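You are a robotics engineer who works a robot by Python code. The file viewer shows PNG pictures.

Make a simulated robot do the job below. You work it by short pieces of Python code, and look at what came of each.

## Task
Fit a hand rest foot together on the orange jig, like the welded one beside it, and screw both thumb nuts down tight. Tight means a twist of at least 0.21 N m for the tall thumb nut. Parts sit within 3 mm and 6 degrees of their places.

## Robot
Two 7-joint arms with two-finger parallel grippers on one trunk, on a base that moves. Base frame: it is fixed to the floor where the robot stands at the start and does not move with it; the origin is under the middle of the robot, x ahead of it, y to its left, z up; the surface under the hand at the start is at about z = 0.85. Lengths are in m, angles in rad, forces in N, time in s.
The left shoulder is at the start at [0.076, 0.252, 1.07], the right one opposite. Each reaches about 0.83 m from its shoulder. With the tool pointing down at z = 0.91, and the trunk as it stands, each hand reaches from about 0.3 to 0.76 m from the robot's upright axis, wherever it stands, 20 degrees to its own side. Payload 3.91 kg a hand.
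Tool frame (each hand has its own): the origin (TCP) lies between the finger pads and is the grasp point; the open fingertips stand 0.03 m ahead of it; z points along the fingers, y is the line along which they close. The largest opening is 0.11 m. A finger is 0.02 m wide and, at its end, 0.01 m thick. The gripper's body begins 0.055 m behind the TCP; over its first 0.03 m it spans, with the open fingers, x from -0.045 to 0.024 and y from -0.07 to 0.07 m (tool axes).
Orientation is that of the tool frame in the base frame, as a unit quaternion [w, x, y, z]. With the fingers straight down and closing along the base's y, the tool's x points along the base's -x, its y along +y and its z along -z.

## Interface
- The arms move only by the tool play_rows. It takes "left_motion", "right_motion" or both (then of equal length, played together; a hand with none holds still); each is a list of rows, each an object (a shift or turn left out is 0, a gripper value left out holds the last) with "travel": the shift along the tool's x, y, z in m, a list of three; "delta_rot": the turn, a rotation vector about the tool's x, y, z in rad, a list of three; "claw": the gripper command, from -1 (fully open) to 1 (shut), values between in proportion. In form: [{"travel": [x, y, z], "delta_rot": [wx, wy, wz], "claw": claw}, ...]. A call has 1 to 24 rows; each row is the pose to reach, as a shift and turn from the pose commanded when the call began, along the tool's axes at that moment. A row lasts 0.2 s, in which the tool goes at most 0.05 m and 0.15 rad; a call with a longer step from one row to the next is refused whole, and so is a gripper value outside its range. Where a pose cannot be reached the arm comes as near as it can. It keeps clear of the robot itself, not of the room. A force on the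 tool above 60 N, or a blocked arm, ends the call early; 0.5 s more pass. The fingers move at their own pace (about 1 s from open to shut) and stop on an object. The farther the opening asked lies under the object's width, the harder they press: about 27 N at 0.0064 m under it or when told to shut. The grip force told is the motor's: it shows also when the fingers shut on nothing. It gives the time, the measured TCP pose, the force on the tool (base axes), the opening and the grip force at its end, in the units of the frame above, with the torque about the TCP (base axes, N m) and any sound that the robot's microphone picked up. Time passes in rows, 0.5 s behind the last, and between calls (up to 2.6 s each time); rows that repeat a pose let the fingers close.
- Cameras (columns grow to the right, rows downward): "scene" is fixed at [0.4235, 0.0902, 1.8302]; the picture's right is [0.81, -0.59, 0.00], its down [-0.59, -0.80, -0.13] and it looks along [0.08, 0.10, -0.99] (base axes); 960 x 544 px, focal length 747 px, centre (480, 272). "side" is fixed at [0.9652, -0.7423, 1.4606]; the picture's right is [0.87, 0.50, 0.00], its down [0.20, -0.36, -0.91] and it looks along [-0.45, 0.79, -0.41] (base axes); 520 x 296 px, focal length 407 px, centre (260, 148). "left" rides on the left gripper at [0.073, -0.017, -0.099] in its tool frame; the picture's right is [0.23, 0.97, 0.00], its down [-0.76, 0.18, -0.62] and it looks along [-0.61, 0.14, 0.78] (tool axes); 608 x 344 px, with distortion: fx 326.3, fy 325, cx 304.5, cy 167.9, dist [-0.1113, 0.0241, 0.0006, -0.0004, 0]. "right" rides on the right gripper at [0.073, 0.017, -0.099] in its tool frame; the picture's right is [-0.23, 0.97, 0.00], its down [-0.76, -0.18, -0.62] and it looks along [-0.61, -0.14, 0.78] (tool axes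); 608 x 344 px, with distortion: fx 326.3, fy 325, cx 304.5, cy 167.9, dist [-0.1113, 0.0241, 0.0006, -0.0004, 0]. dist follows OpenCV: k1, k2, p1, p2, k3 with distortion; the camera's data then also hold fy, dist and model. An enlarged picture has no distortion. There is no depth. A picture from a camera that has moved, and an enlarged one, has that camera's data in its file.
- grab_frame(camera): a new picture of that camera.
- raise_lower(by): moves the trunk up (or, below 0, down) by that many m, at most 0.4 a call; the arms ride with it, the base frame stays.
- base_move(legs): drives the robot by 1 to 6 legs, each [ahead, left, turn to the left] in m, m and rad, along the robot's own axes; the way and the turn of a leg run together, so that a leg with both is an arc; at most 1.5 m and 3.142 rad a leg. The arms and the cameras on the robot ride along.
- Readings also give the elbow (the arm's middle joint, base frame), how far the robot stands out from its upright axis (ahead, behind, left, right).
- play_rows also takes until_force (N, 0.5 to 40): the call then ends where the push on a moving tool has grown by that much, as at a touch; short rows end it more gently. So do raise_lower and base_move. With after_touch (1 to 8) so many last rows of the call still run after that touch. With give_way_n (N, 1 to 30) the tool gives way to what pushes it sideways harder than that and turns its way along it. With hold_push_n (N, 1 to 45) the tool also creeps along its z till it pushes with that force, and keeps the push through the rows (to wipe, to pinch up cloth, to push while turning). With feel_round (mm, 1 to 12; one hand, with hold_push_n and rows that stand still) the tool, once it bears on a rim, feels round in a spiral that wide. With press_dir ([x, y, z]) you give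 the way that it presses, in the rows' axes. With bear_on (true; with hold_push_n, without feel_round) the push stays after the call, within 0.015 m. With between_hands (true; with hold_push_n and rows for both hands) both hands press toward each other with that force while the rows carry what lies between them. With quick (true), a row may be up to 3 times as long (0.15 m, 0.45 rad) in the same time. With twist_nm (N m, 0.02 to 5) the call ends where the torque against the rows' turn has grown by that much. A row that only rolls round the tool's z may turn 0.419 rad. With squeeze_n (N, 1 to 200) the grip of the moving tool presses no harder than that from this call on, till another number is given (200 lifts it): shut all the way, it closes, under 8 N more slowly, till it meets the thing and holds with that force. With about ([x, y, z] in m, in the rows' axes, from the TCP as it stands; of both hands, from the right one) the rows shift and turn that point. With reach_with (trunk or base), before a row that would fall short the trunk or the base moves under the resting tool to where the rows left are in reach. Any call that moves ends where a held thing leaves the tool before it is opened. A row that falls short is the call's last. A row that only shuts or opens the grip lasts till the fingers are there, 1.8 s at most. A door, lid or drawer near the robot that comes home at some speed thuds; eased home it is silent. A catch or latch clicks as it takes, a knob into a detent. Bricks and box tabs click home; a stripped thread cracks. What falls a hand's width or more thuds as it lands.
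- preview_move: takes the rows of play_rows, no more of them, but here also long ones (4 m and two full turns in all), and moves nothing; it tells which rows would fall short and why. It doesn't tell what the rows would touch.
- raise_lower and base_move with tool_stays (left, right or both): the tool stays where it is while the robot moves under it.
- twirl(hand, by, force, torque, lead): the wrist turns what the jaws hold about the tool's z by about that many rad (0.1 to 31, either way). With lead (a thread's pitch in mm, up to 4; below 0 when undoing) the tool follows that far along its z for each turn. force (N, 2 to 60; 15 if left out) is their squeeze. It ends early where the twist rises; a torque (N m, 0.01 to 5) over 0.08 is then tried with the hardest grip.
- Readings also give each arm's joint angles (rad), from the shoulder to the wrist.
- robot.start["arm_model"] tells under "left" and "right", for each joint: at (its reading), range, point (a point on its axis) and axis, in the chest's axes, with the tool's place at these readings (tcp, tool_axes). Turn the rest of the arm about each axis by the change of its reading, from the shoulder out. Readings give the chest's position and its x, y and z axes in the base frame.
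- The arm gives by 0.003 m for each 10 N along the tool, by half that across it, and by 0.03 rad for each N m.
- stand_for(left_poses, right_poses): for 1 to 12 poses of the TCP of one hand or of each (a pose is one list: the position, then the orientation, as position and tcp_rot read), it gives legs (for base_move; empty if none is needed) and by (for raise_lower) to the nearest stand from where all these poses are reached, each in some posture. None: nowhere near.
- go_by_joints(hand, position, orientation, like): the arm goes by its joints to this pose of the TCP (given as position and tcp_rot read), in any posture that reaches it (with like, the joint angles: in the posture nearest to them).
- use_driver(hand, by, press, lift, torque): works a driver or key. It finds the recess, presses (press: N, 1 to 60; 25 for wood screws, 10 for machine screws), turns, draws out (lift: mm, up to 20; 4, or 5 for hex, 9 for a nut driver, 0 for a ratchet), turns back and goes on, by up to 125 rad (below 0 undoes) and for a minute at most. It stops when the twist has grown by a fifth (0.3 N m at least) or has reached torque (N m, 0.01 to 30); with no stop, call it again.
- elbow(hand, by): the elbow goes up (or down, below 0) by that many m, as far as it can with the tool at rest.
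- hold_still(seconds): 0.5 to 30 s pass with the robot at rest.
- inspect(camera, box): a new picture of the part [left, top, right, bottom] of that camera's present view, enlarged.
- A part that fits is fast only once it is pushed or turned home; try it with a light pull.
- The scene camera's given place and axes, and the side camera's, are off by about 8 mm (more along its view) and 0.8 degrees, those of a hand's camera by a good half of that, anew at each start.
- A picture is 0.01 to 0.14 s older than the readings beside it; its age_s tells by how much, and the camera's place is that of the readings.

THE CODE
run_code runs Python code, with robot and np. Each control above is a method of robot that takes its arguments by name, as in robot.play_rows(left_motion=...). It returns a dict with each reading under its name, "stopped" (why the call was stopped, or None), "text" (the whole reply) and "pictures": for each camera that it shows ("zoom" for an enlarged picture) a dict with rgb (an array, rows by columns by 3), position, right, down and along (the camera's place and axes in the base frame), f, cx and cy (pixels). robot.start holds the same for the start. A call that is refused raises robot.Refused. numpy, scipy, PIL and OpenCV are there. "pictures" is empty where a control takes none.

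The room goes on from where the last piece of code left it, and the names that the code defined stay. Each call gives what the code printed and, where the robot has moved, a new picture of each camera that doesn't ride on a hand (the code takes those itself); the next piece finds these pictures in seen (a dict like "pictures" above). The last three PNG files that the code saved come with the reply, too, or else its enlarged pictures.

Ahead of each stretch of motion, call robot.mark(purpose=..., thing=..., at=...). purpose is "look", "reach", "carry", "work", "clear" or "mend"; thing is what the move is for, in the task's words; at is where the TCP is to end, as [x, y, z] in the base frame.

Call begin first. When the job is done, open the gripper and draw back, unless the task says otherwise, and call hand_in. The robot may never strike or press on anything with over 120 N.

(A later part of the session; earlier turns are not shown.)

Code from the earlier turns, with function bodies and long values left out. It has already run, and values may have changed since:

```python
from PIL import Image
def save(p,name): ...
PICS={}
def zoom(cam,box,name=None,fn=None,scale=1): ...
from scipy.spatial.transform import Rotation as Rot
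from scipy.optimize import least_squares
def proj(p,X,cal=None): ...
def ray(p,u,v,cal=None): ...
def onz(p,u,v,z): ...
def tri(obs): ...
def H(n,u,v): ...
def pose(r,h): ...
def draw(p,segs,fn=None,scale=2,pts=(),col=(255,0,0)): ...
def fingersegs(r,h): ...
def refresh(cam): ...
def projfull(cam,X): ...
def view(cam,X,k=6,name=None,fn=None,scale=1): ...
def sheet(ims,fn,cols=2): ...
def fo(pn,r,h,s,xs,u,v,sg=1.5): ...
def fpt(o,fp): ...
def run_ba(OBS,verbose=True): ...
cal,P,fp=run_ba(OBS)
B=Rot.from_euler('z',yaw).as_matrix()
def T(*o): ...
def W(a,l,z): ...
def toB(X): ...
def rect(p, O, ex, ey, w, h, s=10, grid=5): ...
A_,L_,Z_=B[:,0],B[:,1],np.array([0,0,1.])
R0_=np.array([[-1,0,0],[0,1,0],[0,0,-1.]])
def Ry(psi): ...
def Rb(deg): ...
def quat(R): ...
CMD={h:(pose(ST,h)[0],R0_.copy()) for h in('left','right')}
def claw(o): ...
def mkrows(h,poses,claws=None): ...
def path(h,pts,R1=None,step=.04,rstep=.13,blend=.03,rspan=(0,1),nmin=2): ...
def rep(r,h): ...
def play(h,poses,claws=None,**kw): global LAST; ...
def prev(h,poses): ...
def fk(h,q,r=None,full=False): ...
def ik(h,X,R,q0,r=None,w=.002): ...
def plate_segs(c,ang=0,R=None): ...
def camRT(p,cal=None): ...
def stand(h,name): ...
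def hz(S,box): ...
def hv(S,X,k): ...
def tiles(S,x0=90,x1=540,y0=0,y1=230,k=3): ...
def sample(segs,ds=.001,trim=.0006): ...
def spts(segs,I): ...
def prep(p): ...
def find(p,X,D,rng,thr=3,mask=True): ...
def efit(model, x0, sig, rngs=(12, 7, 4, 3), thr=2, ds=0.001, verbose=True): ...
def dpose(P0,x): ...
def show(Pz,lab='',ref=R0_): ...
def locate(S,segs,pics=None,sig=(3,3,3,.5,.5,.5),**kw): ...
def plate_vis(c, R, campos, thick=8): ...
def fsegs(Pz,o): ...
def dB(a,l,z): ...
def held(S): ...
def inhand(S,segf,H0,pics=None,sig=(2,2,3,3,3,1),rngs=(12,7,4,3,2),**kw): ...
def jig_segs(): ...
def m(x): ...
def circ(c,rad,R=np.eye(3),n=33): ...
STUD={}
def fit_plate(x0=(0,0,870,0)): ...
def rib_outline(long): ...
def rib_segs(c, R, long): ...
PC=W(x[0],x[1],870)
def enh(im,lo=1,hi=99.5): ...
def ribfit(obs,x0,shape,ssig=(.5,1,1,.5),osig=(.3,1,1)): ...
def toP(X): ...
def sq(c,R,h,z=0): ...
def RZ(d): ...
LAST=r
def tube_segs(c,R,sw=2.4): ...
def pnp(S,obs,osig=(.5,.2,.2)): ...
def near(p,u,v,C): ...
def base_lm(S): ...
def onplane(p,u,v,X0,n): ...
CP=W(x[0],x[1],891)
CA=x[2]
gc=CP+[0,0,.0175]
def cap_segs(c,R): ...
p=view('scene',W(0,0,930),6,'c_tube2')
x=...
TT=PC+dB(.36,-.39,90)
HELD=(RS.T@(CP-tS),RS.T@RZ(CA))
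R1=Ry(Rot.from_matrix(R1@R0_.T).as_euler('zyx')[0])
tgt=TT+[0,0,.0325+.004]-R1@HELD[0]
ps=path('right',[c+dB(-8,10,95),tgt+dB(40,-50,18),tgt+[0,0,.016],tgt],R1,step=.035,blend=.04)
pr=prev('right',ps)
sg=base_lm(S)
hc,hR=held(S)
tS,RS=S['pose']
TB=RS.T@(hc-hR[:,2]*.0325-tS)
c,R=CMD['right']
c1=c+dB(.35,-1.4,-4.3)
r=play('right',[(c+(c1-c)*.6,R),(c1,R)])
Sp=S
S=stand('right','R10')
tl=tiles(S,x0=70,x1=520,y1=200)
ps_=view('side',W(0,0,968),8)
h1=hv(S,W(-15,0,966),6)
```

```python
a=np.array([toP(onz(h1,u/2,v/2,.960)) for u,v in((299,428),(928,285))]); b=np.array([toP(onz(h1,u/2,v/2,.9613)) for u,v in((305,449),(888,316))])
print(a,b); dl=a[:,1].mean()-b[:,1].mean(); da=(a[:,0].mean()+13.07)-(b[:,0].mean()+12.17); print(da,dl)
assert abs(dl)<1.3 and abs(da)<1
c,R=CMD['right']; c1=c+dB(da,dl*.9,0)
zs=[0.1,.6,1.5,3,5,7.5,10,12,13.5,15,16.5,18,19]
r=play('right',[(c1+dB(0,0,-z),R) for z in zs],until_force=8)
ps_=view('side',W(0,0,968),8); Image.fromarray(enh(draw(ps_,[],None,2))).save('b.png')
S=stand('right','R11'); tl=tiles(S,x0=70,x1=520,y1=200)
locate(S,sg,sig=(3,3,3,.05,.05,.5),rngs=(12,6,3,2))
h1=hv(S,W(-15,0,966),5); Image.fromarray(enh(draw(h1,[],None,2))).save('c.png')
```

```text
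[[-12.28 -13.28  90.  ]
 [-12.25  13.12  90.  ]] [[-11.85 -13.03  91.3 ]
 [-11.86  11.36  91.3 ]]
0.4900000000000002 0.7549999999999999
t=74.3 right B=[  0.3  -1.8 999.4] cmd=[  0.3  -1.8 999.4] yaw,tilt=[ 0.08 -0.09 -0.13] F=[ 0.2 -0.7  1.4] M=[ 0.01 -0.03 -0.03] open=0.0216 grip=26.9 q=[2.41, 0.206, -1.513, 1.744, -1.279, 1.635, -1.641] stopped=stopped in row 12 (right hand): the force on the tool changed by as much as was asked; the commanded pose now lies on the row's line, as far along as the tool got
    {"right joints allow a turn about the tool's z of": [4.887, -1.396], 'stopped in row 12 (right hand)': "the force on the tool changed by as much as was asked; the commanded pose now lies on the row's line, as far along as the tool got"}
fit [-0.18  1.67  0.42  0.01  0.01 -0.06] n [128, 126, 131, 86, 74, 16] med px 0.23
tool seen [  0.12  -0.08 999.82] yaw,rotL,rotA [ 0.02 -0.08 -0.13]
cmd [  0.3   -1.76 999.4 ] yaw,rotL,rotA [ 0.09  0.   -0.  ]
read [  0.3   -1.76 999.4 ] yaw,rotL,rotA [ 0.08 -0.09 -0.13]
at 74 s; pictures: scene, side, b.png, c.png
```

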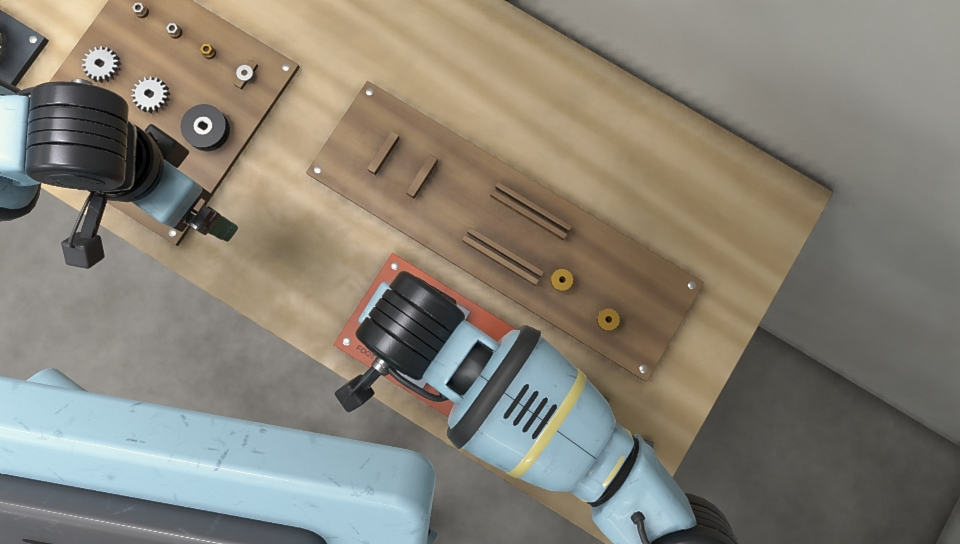

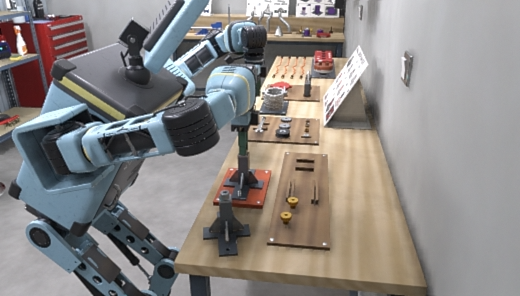

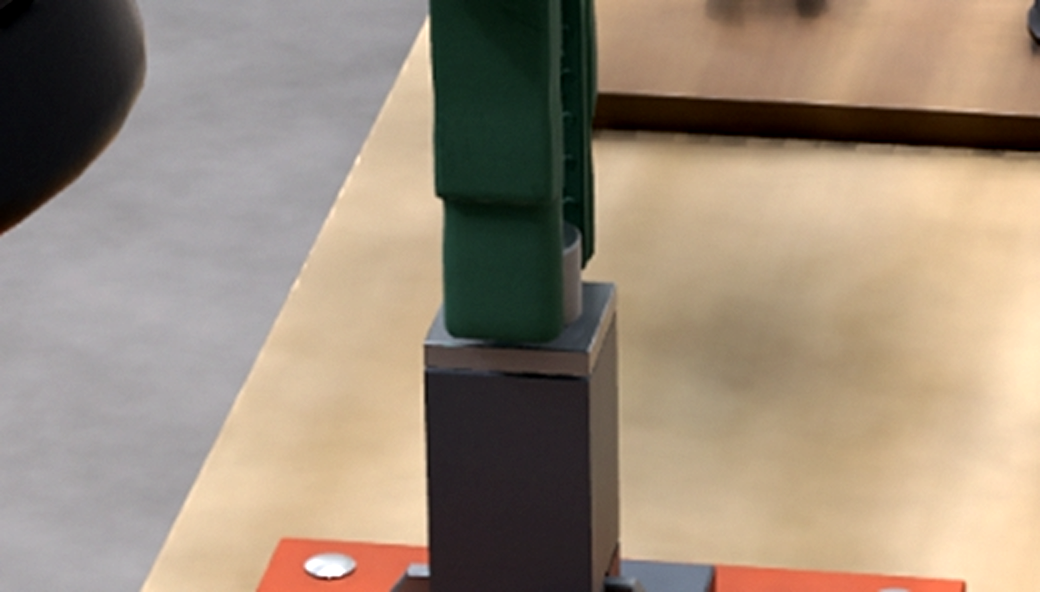

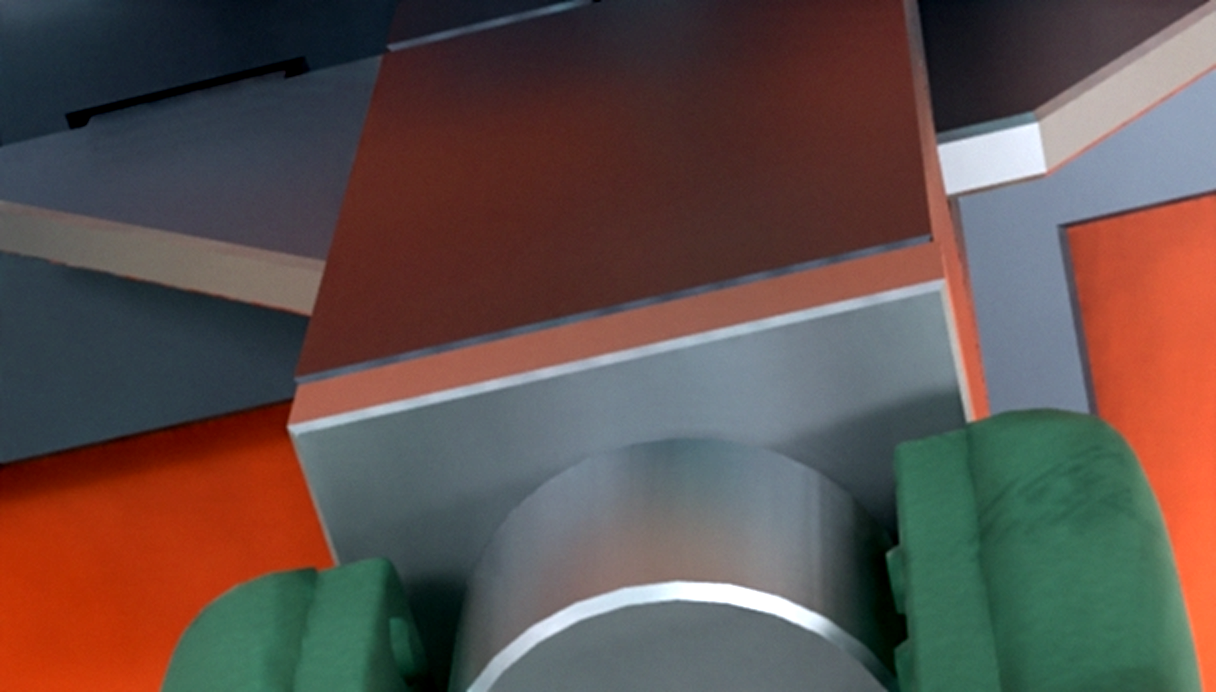

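```python
NU={}
for k in(1,2):
    x=efit(lambda x:[(PICS[f'c_nu_{k}'],[circ(W(x[0],x[1],883.9),x[2])])],[*toB(P[f'nu_{k}'])[:2],4.35],[1,1,.5],rngs=(3,2)); NU[k]=W(x[0],x[1],883.9)
CMD['right']=(W(.3,-.8,999.6),R); c,R=CMD['right']
robot.mark(purpose='clear',thing='cap',at=(c+[0,0,.03]).tolist())
r=play('right',[(c,R)],[claw(.044)])
gn=NU[1]+[0,0,.0234]
robot.mark(purpose='reach',thing='first thumb nut',at=gn.tolist())
ps=path('right',[c+[0,0,.032],c+dB(60,-40,28),gn+[0,0,.05],gn+[0,0,.014]],Rb(-45),step=.036,blend=.03,rspan=(.1,.9))
print(len(ps),[toB(p[0]).round(0).tolist() for p in ps]); pr=prev('right',ps); assert 'every row' in pr['text']
r=play('right',ps)
S=stand('right','R12'); tl=tiles(S,x0=70,x1=520,y1=200)
def nut_segs(c): return [circ(c,4.35),circ(c,13.55,n=65)]
sg=nut_segs(NU[1])+nut_segs(NU[2])+[circ(P['bs_NR'],4.9),circ(P['bs_FR'],4.9)]
locate(S,sg,sig=(3,3,3,.05,.05,.2),rngs=(20,14,8,5,3,2))
sheet([draw(p,sg,None,1) for p in tl],'a.png',3)
p=view('side',NU[1],7); draw(p,fsegs(S['pose'],r['right_opening'])+nut_segs(NU[1]),'b.png',2)
p=view('scene',W(0,0,930),4,None,'c.png')
```

```text
fit [ 152.07 -100.38    4.37] n [32] med px 0.06
fit [ 139.43 -175.94    4.37] n [32] med px 0.04
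t=74.8 right B=[  0.2  -1.7 999.3] cmd=[  0.3  -0.8 999.6] yaw,tilt=[ 0.08 -0.09 -0.13] F=[-0.8 -0.1  0.3] M=[-0.01 -0.04  0.01] open=0.0446 grip=0.1 q=[2.41, 0.206, -1.513, 1.744, -1.279, 1.634, -1.641] stopped=None
    {'left_mean force': [-0.11, -0.53, -0.01], 'right_mean force': [0.18, 0.01, -0.1], "right joints allow a turn about the tool's z of": [4.887, -1.396]}
11 [[0.0, -1.0, 1005.0], [2.0, -2.0, 1022.0], [23.0, -16.0, 1030.0], [49.0, -33.0, 1027.0], [73.0, -49.0, 1017.0], [95.0, -64.0, 1001.0], [117.0, -78.0, 984.0], [139.0, -92.0, 967.0], [152.0, -100.0, 944.0], [152.0, -100.0, 927.0], [152.0, -100.0, 921.0]]
every row is in reach
t=77.4 right B=[ 152.1 -102.1  919.9] cmd=[ 152.1 -100.4  921.3] yaw,tilt=[-44.91   0.19   0.13] F=[ 0.7 -0.3 -1. ] M=[-0.01  0.04  0.03] open=0.0446 grip=0.1 q=[2.274, 0.307, -1.672, 1.333, -1.417, 1.552, -1.391] stopped=None
    {"right joints allow a turn about the tool's z of": [4.712, -1.571]}
fit [ 0.88 -2.59 -3.53 -0.   -0.   -0.  ] n [6, 60, 9, 4, 69, 13] med px 0.5
tool seen [ 152.95 -102.96  917.77] yaw,rotL,rotA [-44.91   0.19   0.12]
cmd [ 152.07 -100.38  921.3 ] yaw,rotL,rotA [-45.   0.  -0.]
read [ 152.13 -102.08  919.9 ] yaw,rotL,rotA [-44.91   0.19   0.13]
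at 77 s; pictures: scene, side, a.png, b.png, c.png
```

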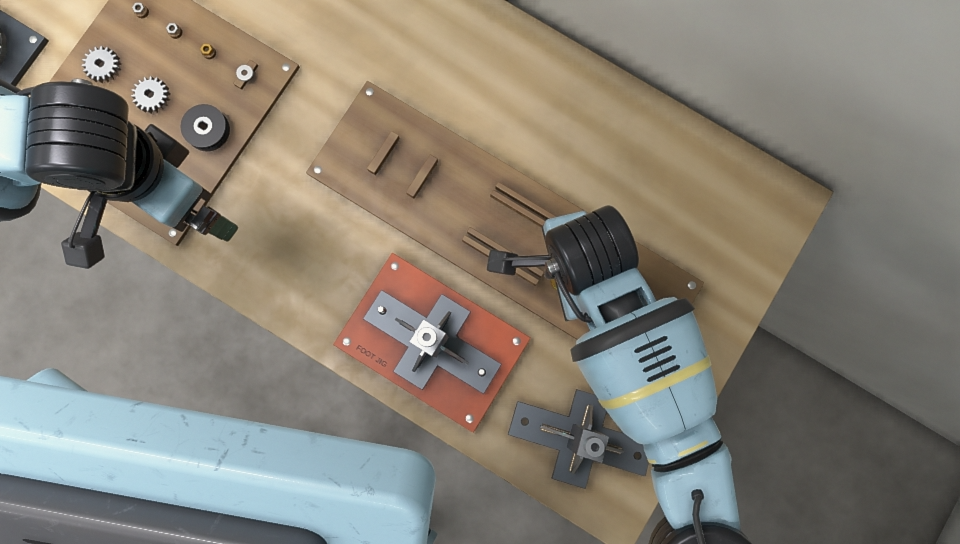

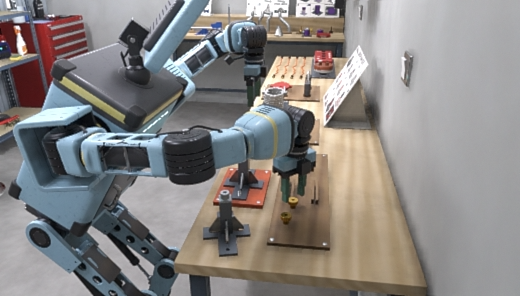

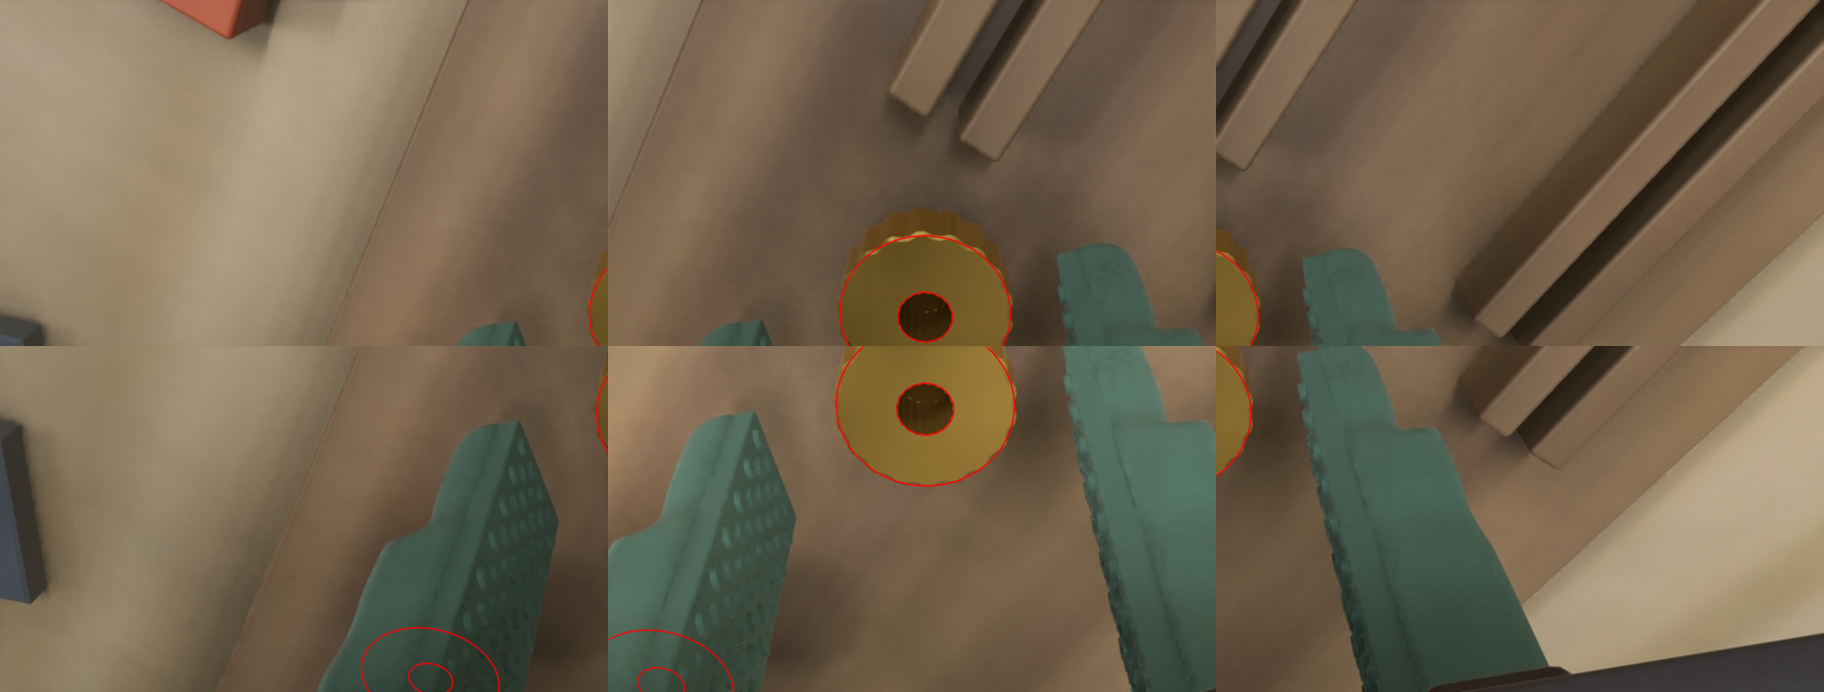

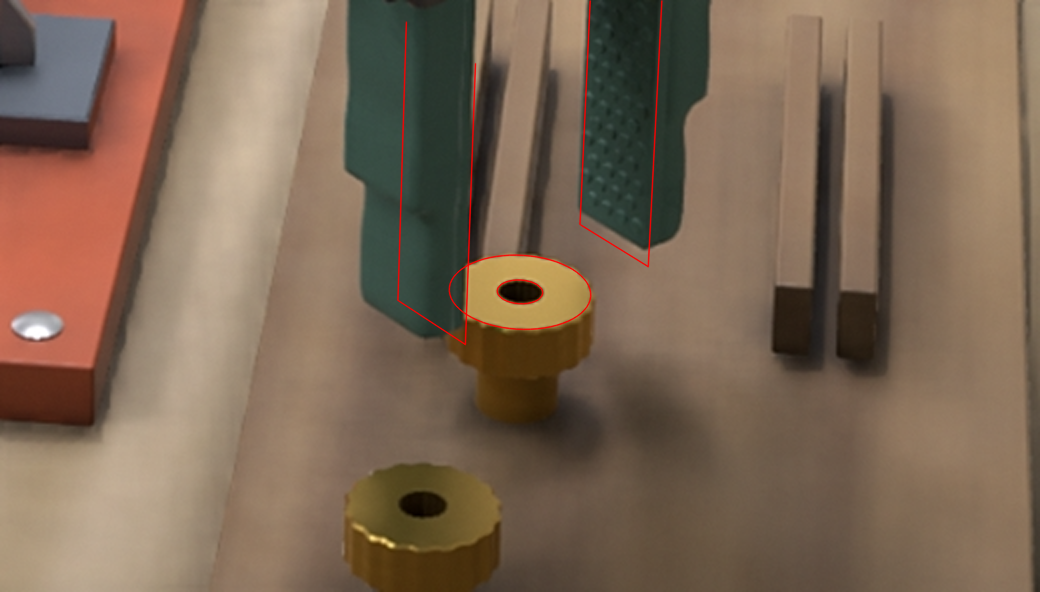

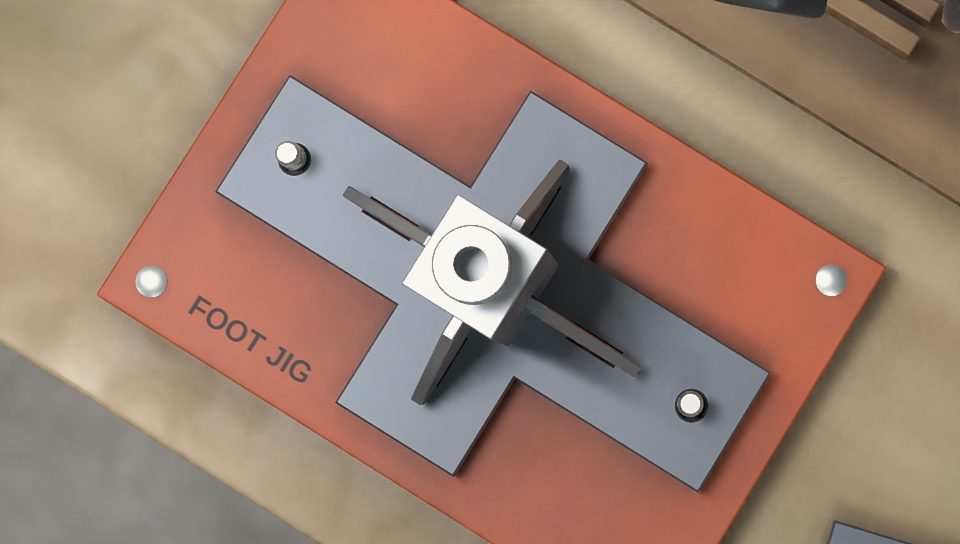

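```python
def joint(S,pc_,X,ps,picks,o):
    uv=proj(pc_,X); P0=S['pose']
    def res(x):
        S['pose']=(P0[0]+dB(*x),P0[1]); t,R=S['pose']
        return np.r_[(proj(pc_,X)-uv)*3,np.concatenate([proj(ps,t+R@[xs*.0098,s*(o/2+.0009),.0304])-[u,v] for s,xs,u,v in picks])]
    s=least_squares(res,np.zeros(3)); res(s.x); print(s.fun.round(1)); show(S['pose'],'joint')
psd=view('side',NU[1],7)
joint(S,tl[4],NU[1],psd,[(1,1,581/2,211/2),(1,-1,646/2,250/2)],r['right_opening'])
CMD['right']=(S['pose'][0].copy(),CMD['right'][1])
r=play('right',path('right',[gn],step=.008),[claw(.038)]*9)
r=play('right',[CMD['right']],[1]); assert .025<r['right_opening']<.03 and not r['stopped']
S=stand('right','R13'); tl=tiles(S,x0=200,x1=400,y0=60,y1=174)
locate(S,[circ(NU[1],4.35)],sig=(3,3,.1,.02,.02,.02),rngs=(14,8,5,3,2))
draw(tl[0],nut_segs(NU[1])+fsegs(S['pose'],r['right_opening']),'a.png',2)
psd=view('side',NU[1],8); draw(psd,fsegs(S['pose'],r['right_opening'])+nut_segs(NU[1]),'b.png',2);
```

```text
[-0.2 -0.1 -1.7 -0.6 -0.1  0.9]
joint [ 152.31 -101.82  920.34] yaw,rotL,rotA [-44.91   0.19   0.12]
t=78.0 right B=[ 153.3 -101.4  907.9] cmd=[ 152.1 -100.4  907.3] yaw,tilt=[-44.91   0.29   0.19] F=[ 0.3  0.3 -0.1] M=[0.02 0.01 0.  ] open=0.0385 grip=0.1 q=[2.255, 0.304, -1.679, 1.335, -1.431, 1.534, -1.388] stopped=None
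    {"right joints allow a turn about the tool's z of": [4.712, -1.571]}
t=78.6 right B=[ 153.3 -101.3  908.3] cmd=[ 152.1 -100.4  907.3] yaw,tilt=[-44.91   0.19   0.13] F=[0.  0.3 0.2] M=[0.01 0.01 0.  ] open=0.0271 grip=26.6 q=[2.255, 0.304, -1.679, 1.335, -1.431, 1.534, -1.388] stopped=None
    {'left_mean force': [-0.34, -0.18, 0.08], 'right_mean force': [-0.31, 0.0, 0.03], "right joints allow a turn about the tool's z of": [4.712, -1.571]}
fit [ 0.15 -0.43 -0.    0.    0.   -0.  ] n [32] med px 0.24
tool seen [ 152.23 -100.8   907.3 ] yaw,rotL,rotA [-44.91   0.19   0.13]
cmd [ 152.07 -100.38  907.3 ] yaw,rotL,rotA [-45.   0.  -0.]
read [ 153.32 -101.26  908.3 ] yaw,rotL,rotA [-44.91   0.19   0.13]
at 79 s; pictures: scene, side, a.png, b.png
```

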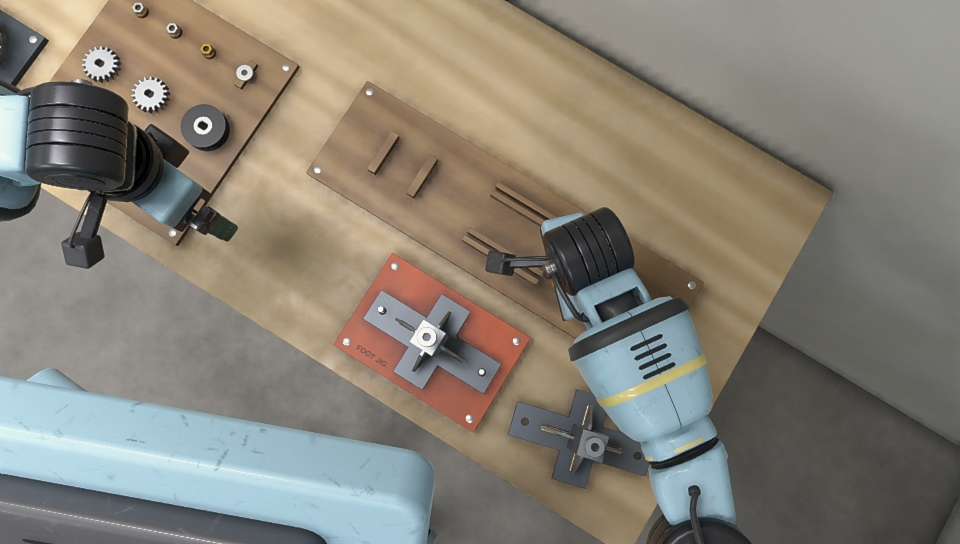

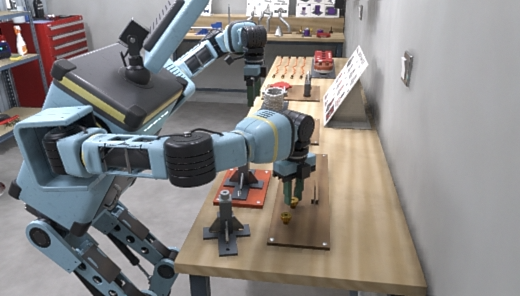

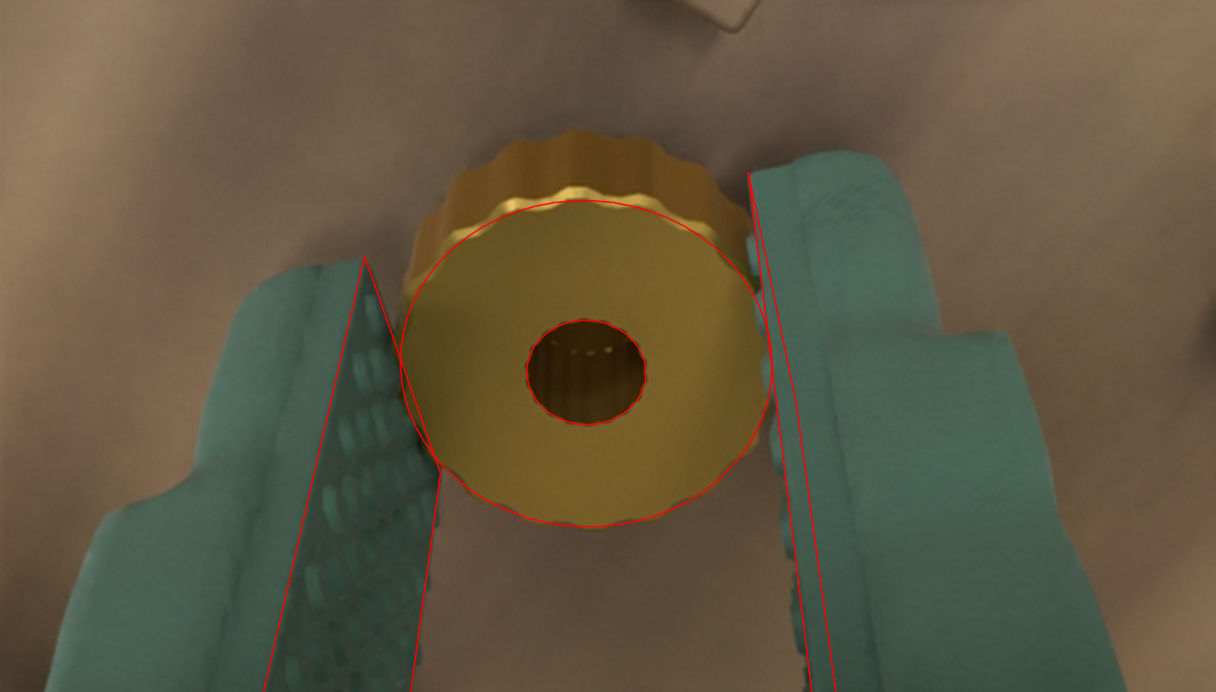

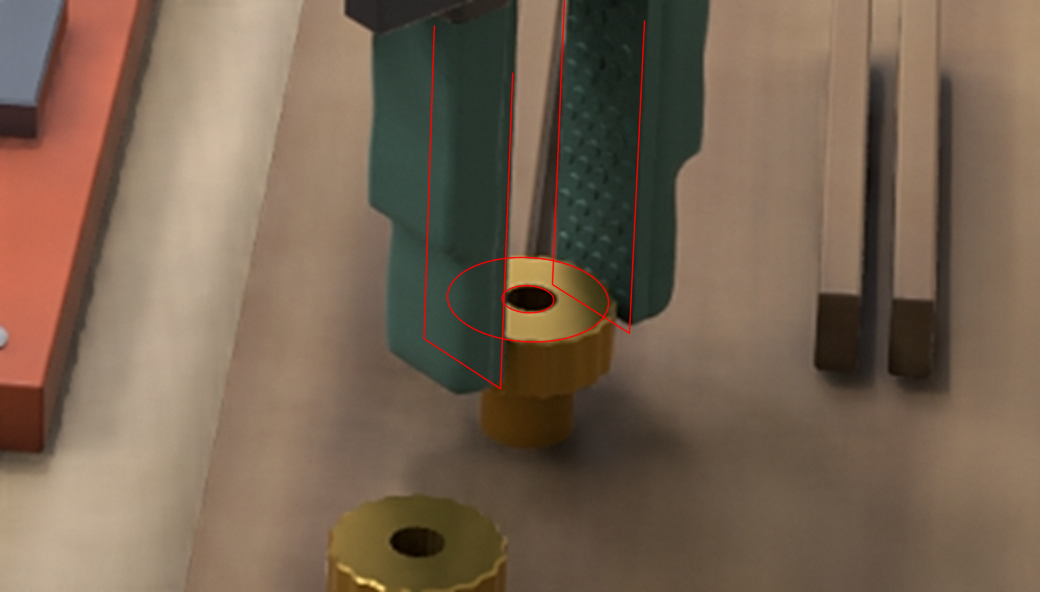

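```python
S['pose']=(S['pose'][0]+[0,0,.001],S['pose'][1]); locate(S,[circ(NU[1],4.35)],sig=(3,3,.05,.02,.02,.02),rngs=(8,5,3,2))
tS,RS=S['pose']; HELD=(RS.T@(NU[1]-tS),RS.T@B); print(HELD[0])
SR=W(*STUD[-1],886.3); SL=W(*STUD[1],886.3)
c,R=CMD['right']; tgt=SR+dB(0,-.6,53)
robot.mark(purpose='carry',thing='first thumb nut onto the right stud',at=(tgt-[0,0,.006]).tolist())
ps=path('right',[c+[0,0,.045],tgt+[0,0,.014],tgt],Rb(45),step=.025,rstep=.14,blend=.025,rspan=(.06,.94))
print(len(ps)); pr=prev('right',ps); assert 'every row' in pr['text']
r=play('right',ps)
S=stand('right','R14'); tl=tiles(S,x0=70,x1=520,y1=200); sg=base_lm(S)
locate(S,sg,sig=(3,3,3,.05,.05,.5),rngs=(14,8,5,3)); locate(S,sg,sig=(3,3,3,.1,.1,.5),rngs=(3,2),thr=1)
hc,hR=held(S); print('nut bottom - stud top',toP(hc-hR[:,2]*.0254)-toP(SR)); show((hc,hR),'nut',np.eye(3))
sheet([draw(p,sg+nut_segs(hc),None,1) for p in tl],'a.png',3)
ps_=view('side',SR+[0,0,.012],9); Image.fromarray(enh(draw(ps_,[],None,2.5))).save('b.png')
h1=hv(S,SR,6); Image.fromarray(enh(draw(h1,[],None,2))).save('c.png')
```

```text
fit [-0.27  0.5  -0.    0.    0.    0.  ] n [32] med px 0.38
tool seen [ 151.95 -100.3   908.3 ] yaw,rotL,rotA [-44.91   0.19   0.13]
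cmd [ 152.07 -100.38  907.3 ] yaw,rotL,rotA [-45.   0.  -0.]
read [ 153.32 -101.26  908.3 ] yaw,rotL,rotA [-44.91   0.19   0.13]
[-0.0002  0.0001  0.0244]
17
every row is in reach
t=82.3 right B=[ -0.  -73.8 941.8] cmd=[  0.  -74.9 939.3] yaw,tilt=[45.15 -0.02 -0.11] F=[ 0.1 -0.2 -1.2] M=[-0.   -0.01 -0.01] open=0.0268 grip=27.2 q=[2.295, 0.428, -1.56, 1.948, -1.401, 1.59, -2.457] stopped=None
    {"right joints allow a turn about the tool's z of": [5.76, -0.524]}
fit [-0.04  1.8  -0.12 -0.01  0.02 -0.01] n [6, 8, 19, 28, 50, 52] med px 0.32
tool seen [ -0.01 -73.07 939.18] yaw,rotL,rotA [45.14 -0.01 -0.12]
cmd [  0.04 -74.87 939.3 ] yaw,rotL,rotA [45.  0. -0.]
read [ -0.03 -73.79 941.8 ] yaw,rotL,rotA [45.15 -0.02 -0.11]
fit [ 0.01  0.01  0.05 -0.02  0.04  0.01] n [8, 13, 20, 29, 61, 49] med px 0.27
tool seen [ -0.   -73.07 939.23] yaw,rotL,rotA [45.14  0.03 -0.14]
cmd [  0.04 -74.87 939.3 ] yaw,rotL,rotA [45.  0. -0.]
read [ -0.03 -73.79 941.8 ] yaw,rotL,rotA [45.15 -0.02 -0.11]
nut bottom - stud top [0.11 1.38 3.13]
nut [  0.11 -72.92 914.83] yaw,rotL,rotA [90.06 -0.09  0.05]
at 82 s; pictures: scene, side, a.png, b.png, c.png
```

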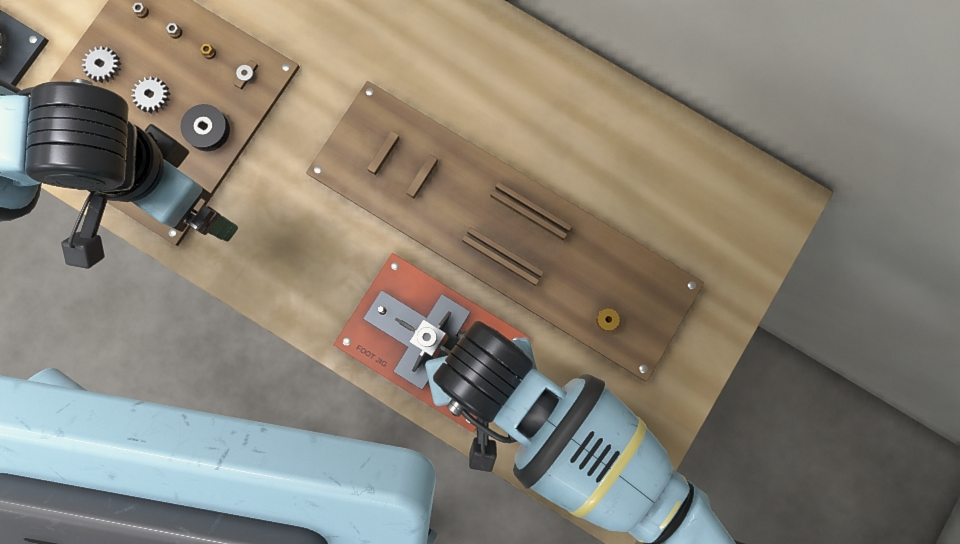

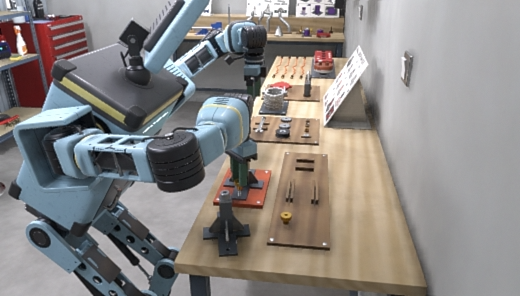

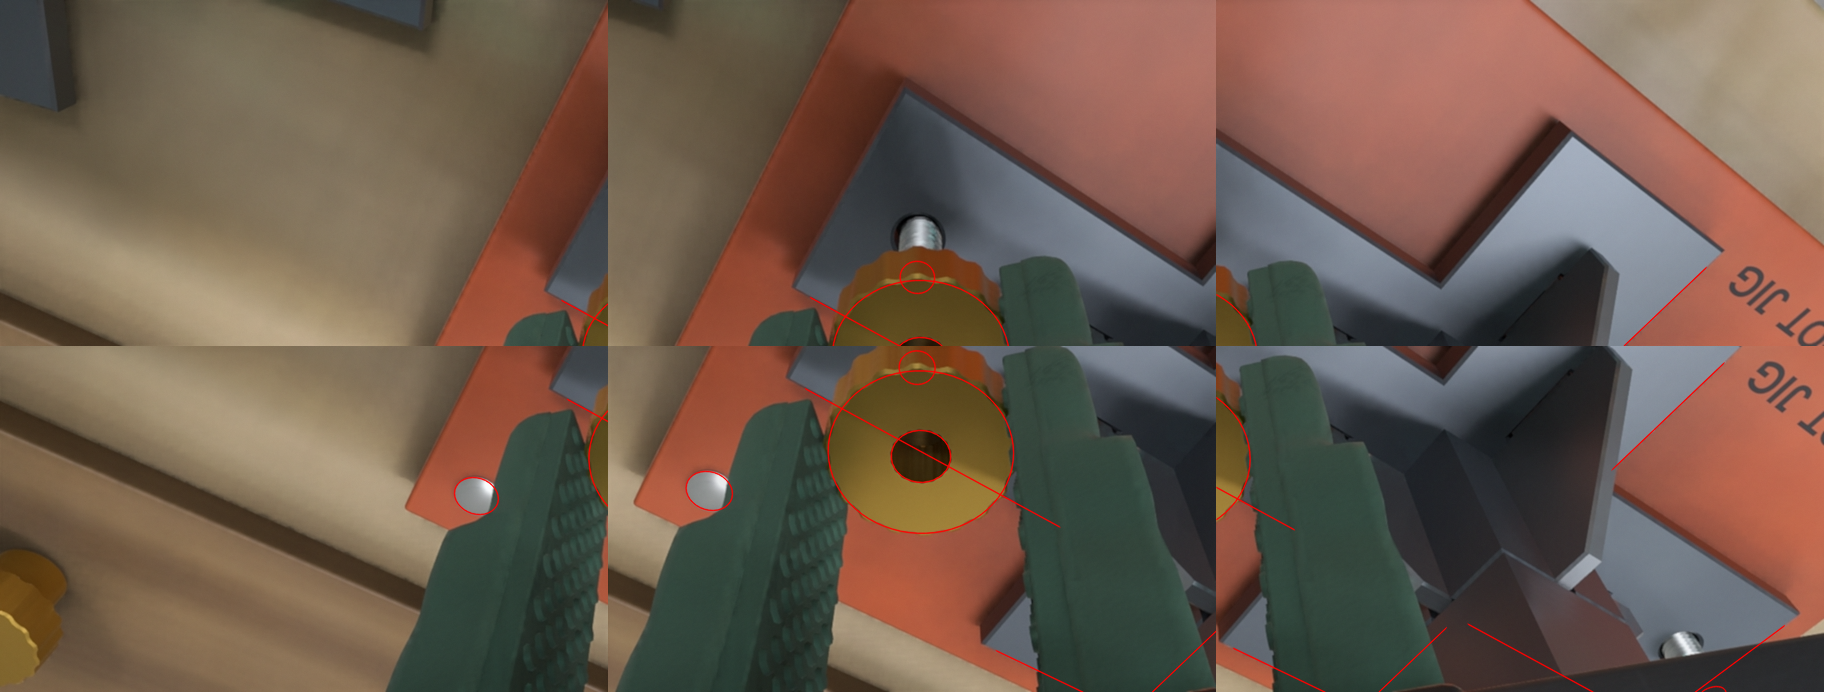

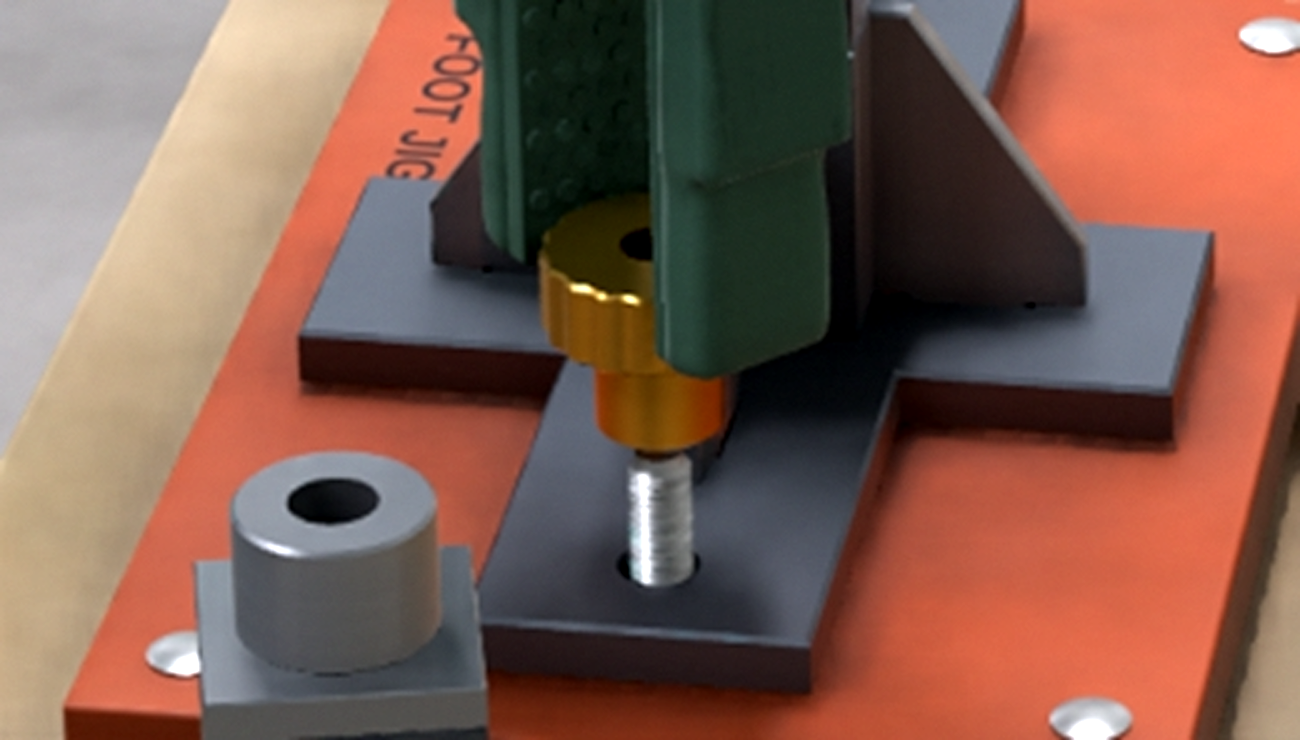

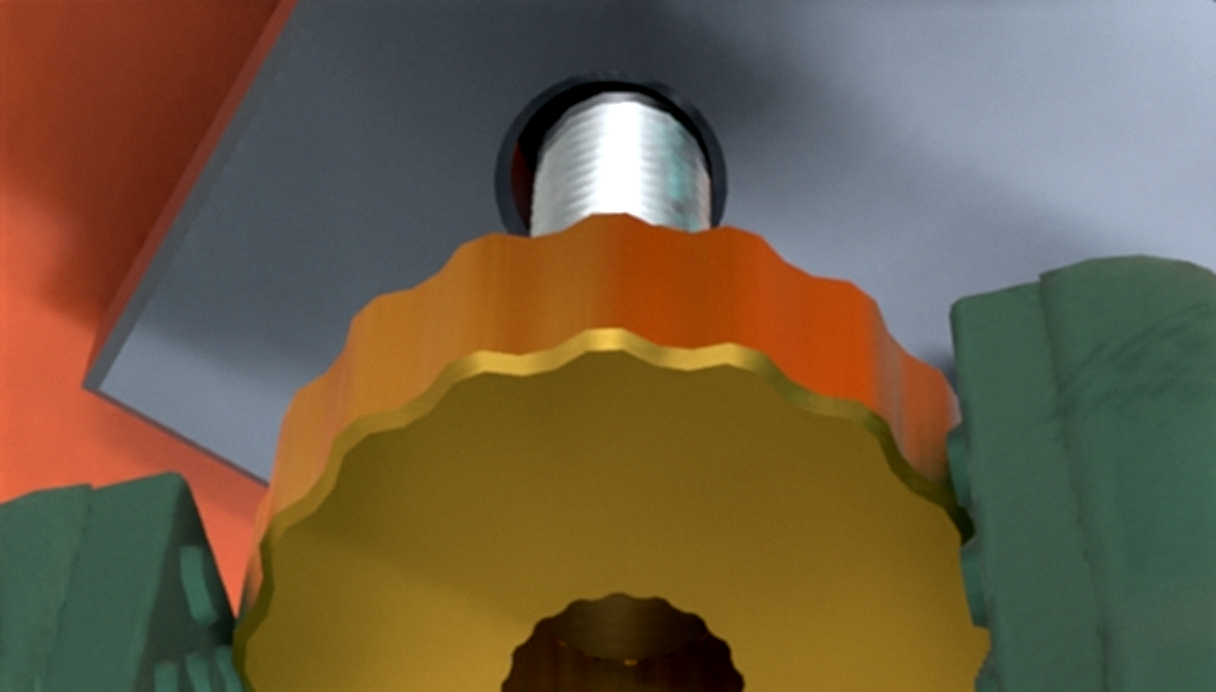

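```python
def lateral(p,u,v,X):
    t,d=ray(p,u,v); n=np.cross(d,Z_); n/=np.linalg.norm(n); return (n@B)[:2],(t-X)@n*1000
n1,a1=lateral(h1,621/2,225/2,SR); uv=proj(h1,hc); _,b1=lateral(h1,*uv,SR)
n2,a2=lateral(ps_,660.5/2.5,470/2.5,SR); _,b2=lateral(ps_,661.5/2.5,420/2.5,SR)
print(n1,a1,b1,n2,a2,b2); off=np.linalg.solve([n1,n2],[b1-a1,b2-a2]); print('nut-stud',off)
print('plate hole',toP(onz(h1,611/2,180/2,.870)))
Image.fromarray(rect(view('side',SR-[0,0,.008],14),SR-[0,0,.008],np.array([.838,.546,0]),-Z_,30,30,30,grid=5)).save('a.png')
```

```text
[ 0.4827 -0.8758] -0.31761959837670495 -1.1411689499948174 [0.9804 0.1972] 0.2619218554477968 0.5471019202521767
nut-stud [0.0916 0.9909]
plate hole [ -0.16 -73.98   0.  ]
at 82 s; pictures: a.png
```

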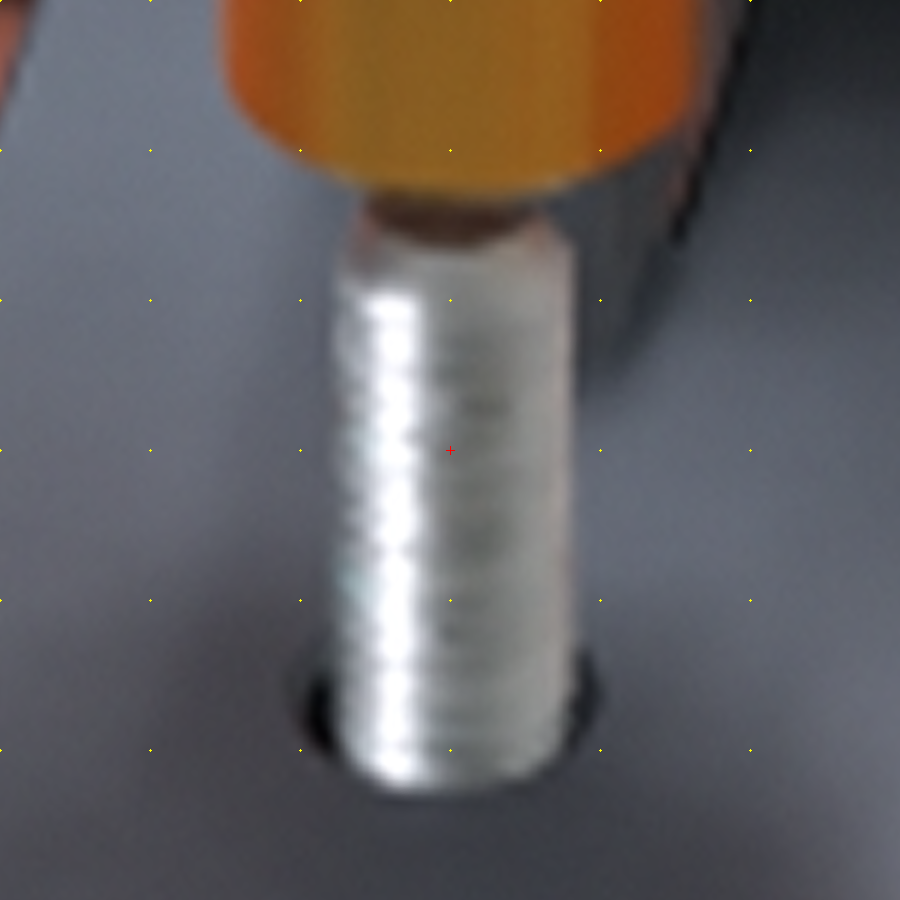

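```python
c,R=CMD['right']; c1=c+dB(-.1,-.8,0)
zs=[.8,2,3,4,5,6,7,8,9,10,11.5,13,14.5,16,17.5,19,21]
r=play('right',[(c1+dB(0,0,-z),R) for z in zs],until_force=3)
def look_nut(name,stud,fn=('a.png','b.png')):
    S=stand('right',name); S['pose']=pose(LAST,'right'); S['pose']=(np.r_[stud[:2],S['pose'][0][2]],S['pose'][1]); tl=tiles(S,x0=70,x1=520,y1=200); sg=base_lm(S)+jig_segs()[:1]
    locate(S,sg,sig=(1,1,3,.05,.05,.3),rngs=(10,6,3,2))
    t,R=S['pose']; c0=t+R@[0,0,.0244]
    x=efit(lambda x:[(tl[4],[circ(np.r_[stud[:2],c0[2]]+R[:,1]*x[0]/1000+[0,0,x[1]/1000],4.35)])],[0,0],[1,5],rngs=(16,10,6,3))
    print('nut top z (on the stud axis)',round(c0[2]*1000+x[1],2),'grip depth',round(6+x[1],2))
    sheet([draw(p,sg+[circ(np.r_[stud[:2],c0[2]+x[1]/1000],4.35)],None,1) for p in tl],fn[0],3)
    p=view('side',stud+[0,0,.008],9); Image.fromarray(enh(rect(p,np.r_[stud[:2],.890],np.array([.838,.546,0]),-Z_,70,56,14))).save(fn[1])
    return S
S=look_nut('R15',SR)
```

```text
t=85.8 right B=[  0.9 -74.8 925.2] cmd=[  0.9 -74.8 925.2] yaw,tilt=[45.15  0.   -0.  ] F=[ 0.4 -0.8  0.7] M=[0.01 0.01 0.02] open=0.0268 grip=26.8 q=[2.269, 0.433, -1.576, 1.958, -1.433, 1.573, -2.454] stopped=stopped in row 15 (right hand): the force on the tool changed by as much as was asked; the commanded pose now lies on the row's line, as far along as the tool got
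    {"right joints allow a turn about the tool's z of": [5.76, -0.524], 'stopped in row 15 (right hand)': "the force on the tool changed by as much as was asked; the commanded pose now lies on the row's line, as far along as the tool got"}
fit [ 0.17  0.56 -1.17  0.01  0.02 -0.  ] n [70, 70, 85, 75, 107, 40] med px 0.03
tool seen [  0.21 -73.72 924.03] yaw,rotL,rotA [45.15  0.02  0.01]
cmd [  0.86 -74.79 925.2 ] yaw,rotL,rotA [45.  0. -0.]
read [  0.86 -74.79 925.2 ] yaw,rotL,rotA [45.15  0.   -0.  ]
fit [0.54 1.14] n [32] med px 0.25
nut top z (on the stud axis) 900.77 grip depth 7.14
at 86 s; pictures: scene, side, a.png, b.png
```

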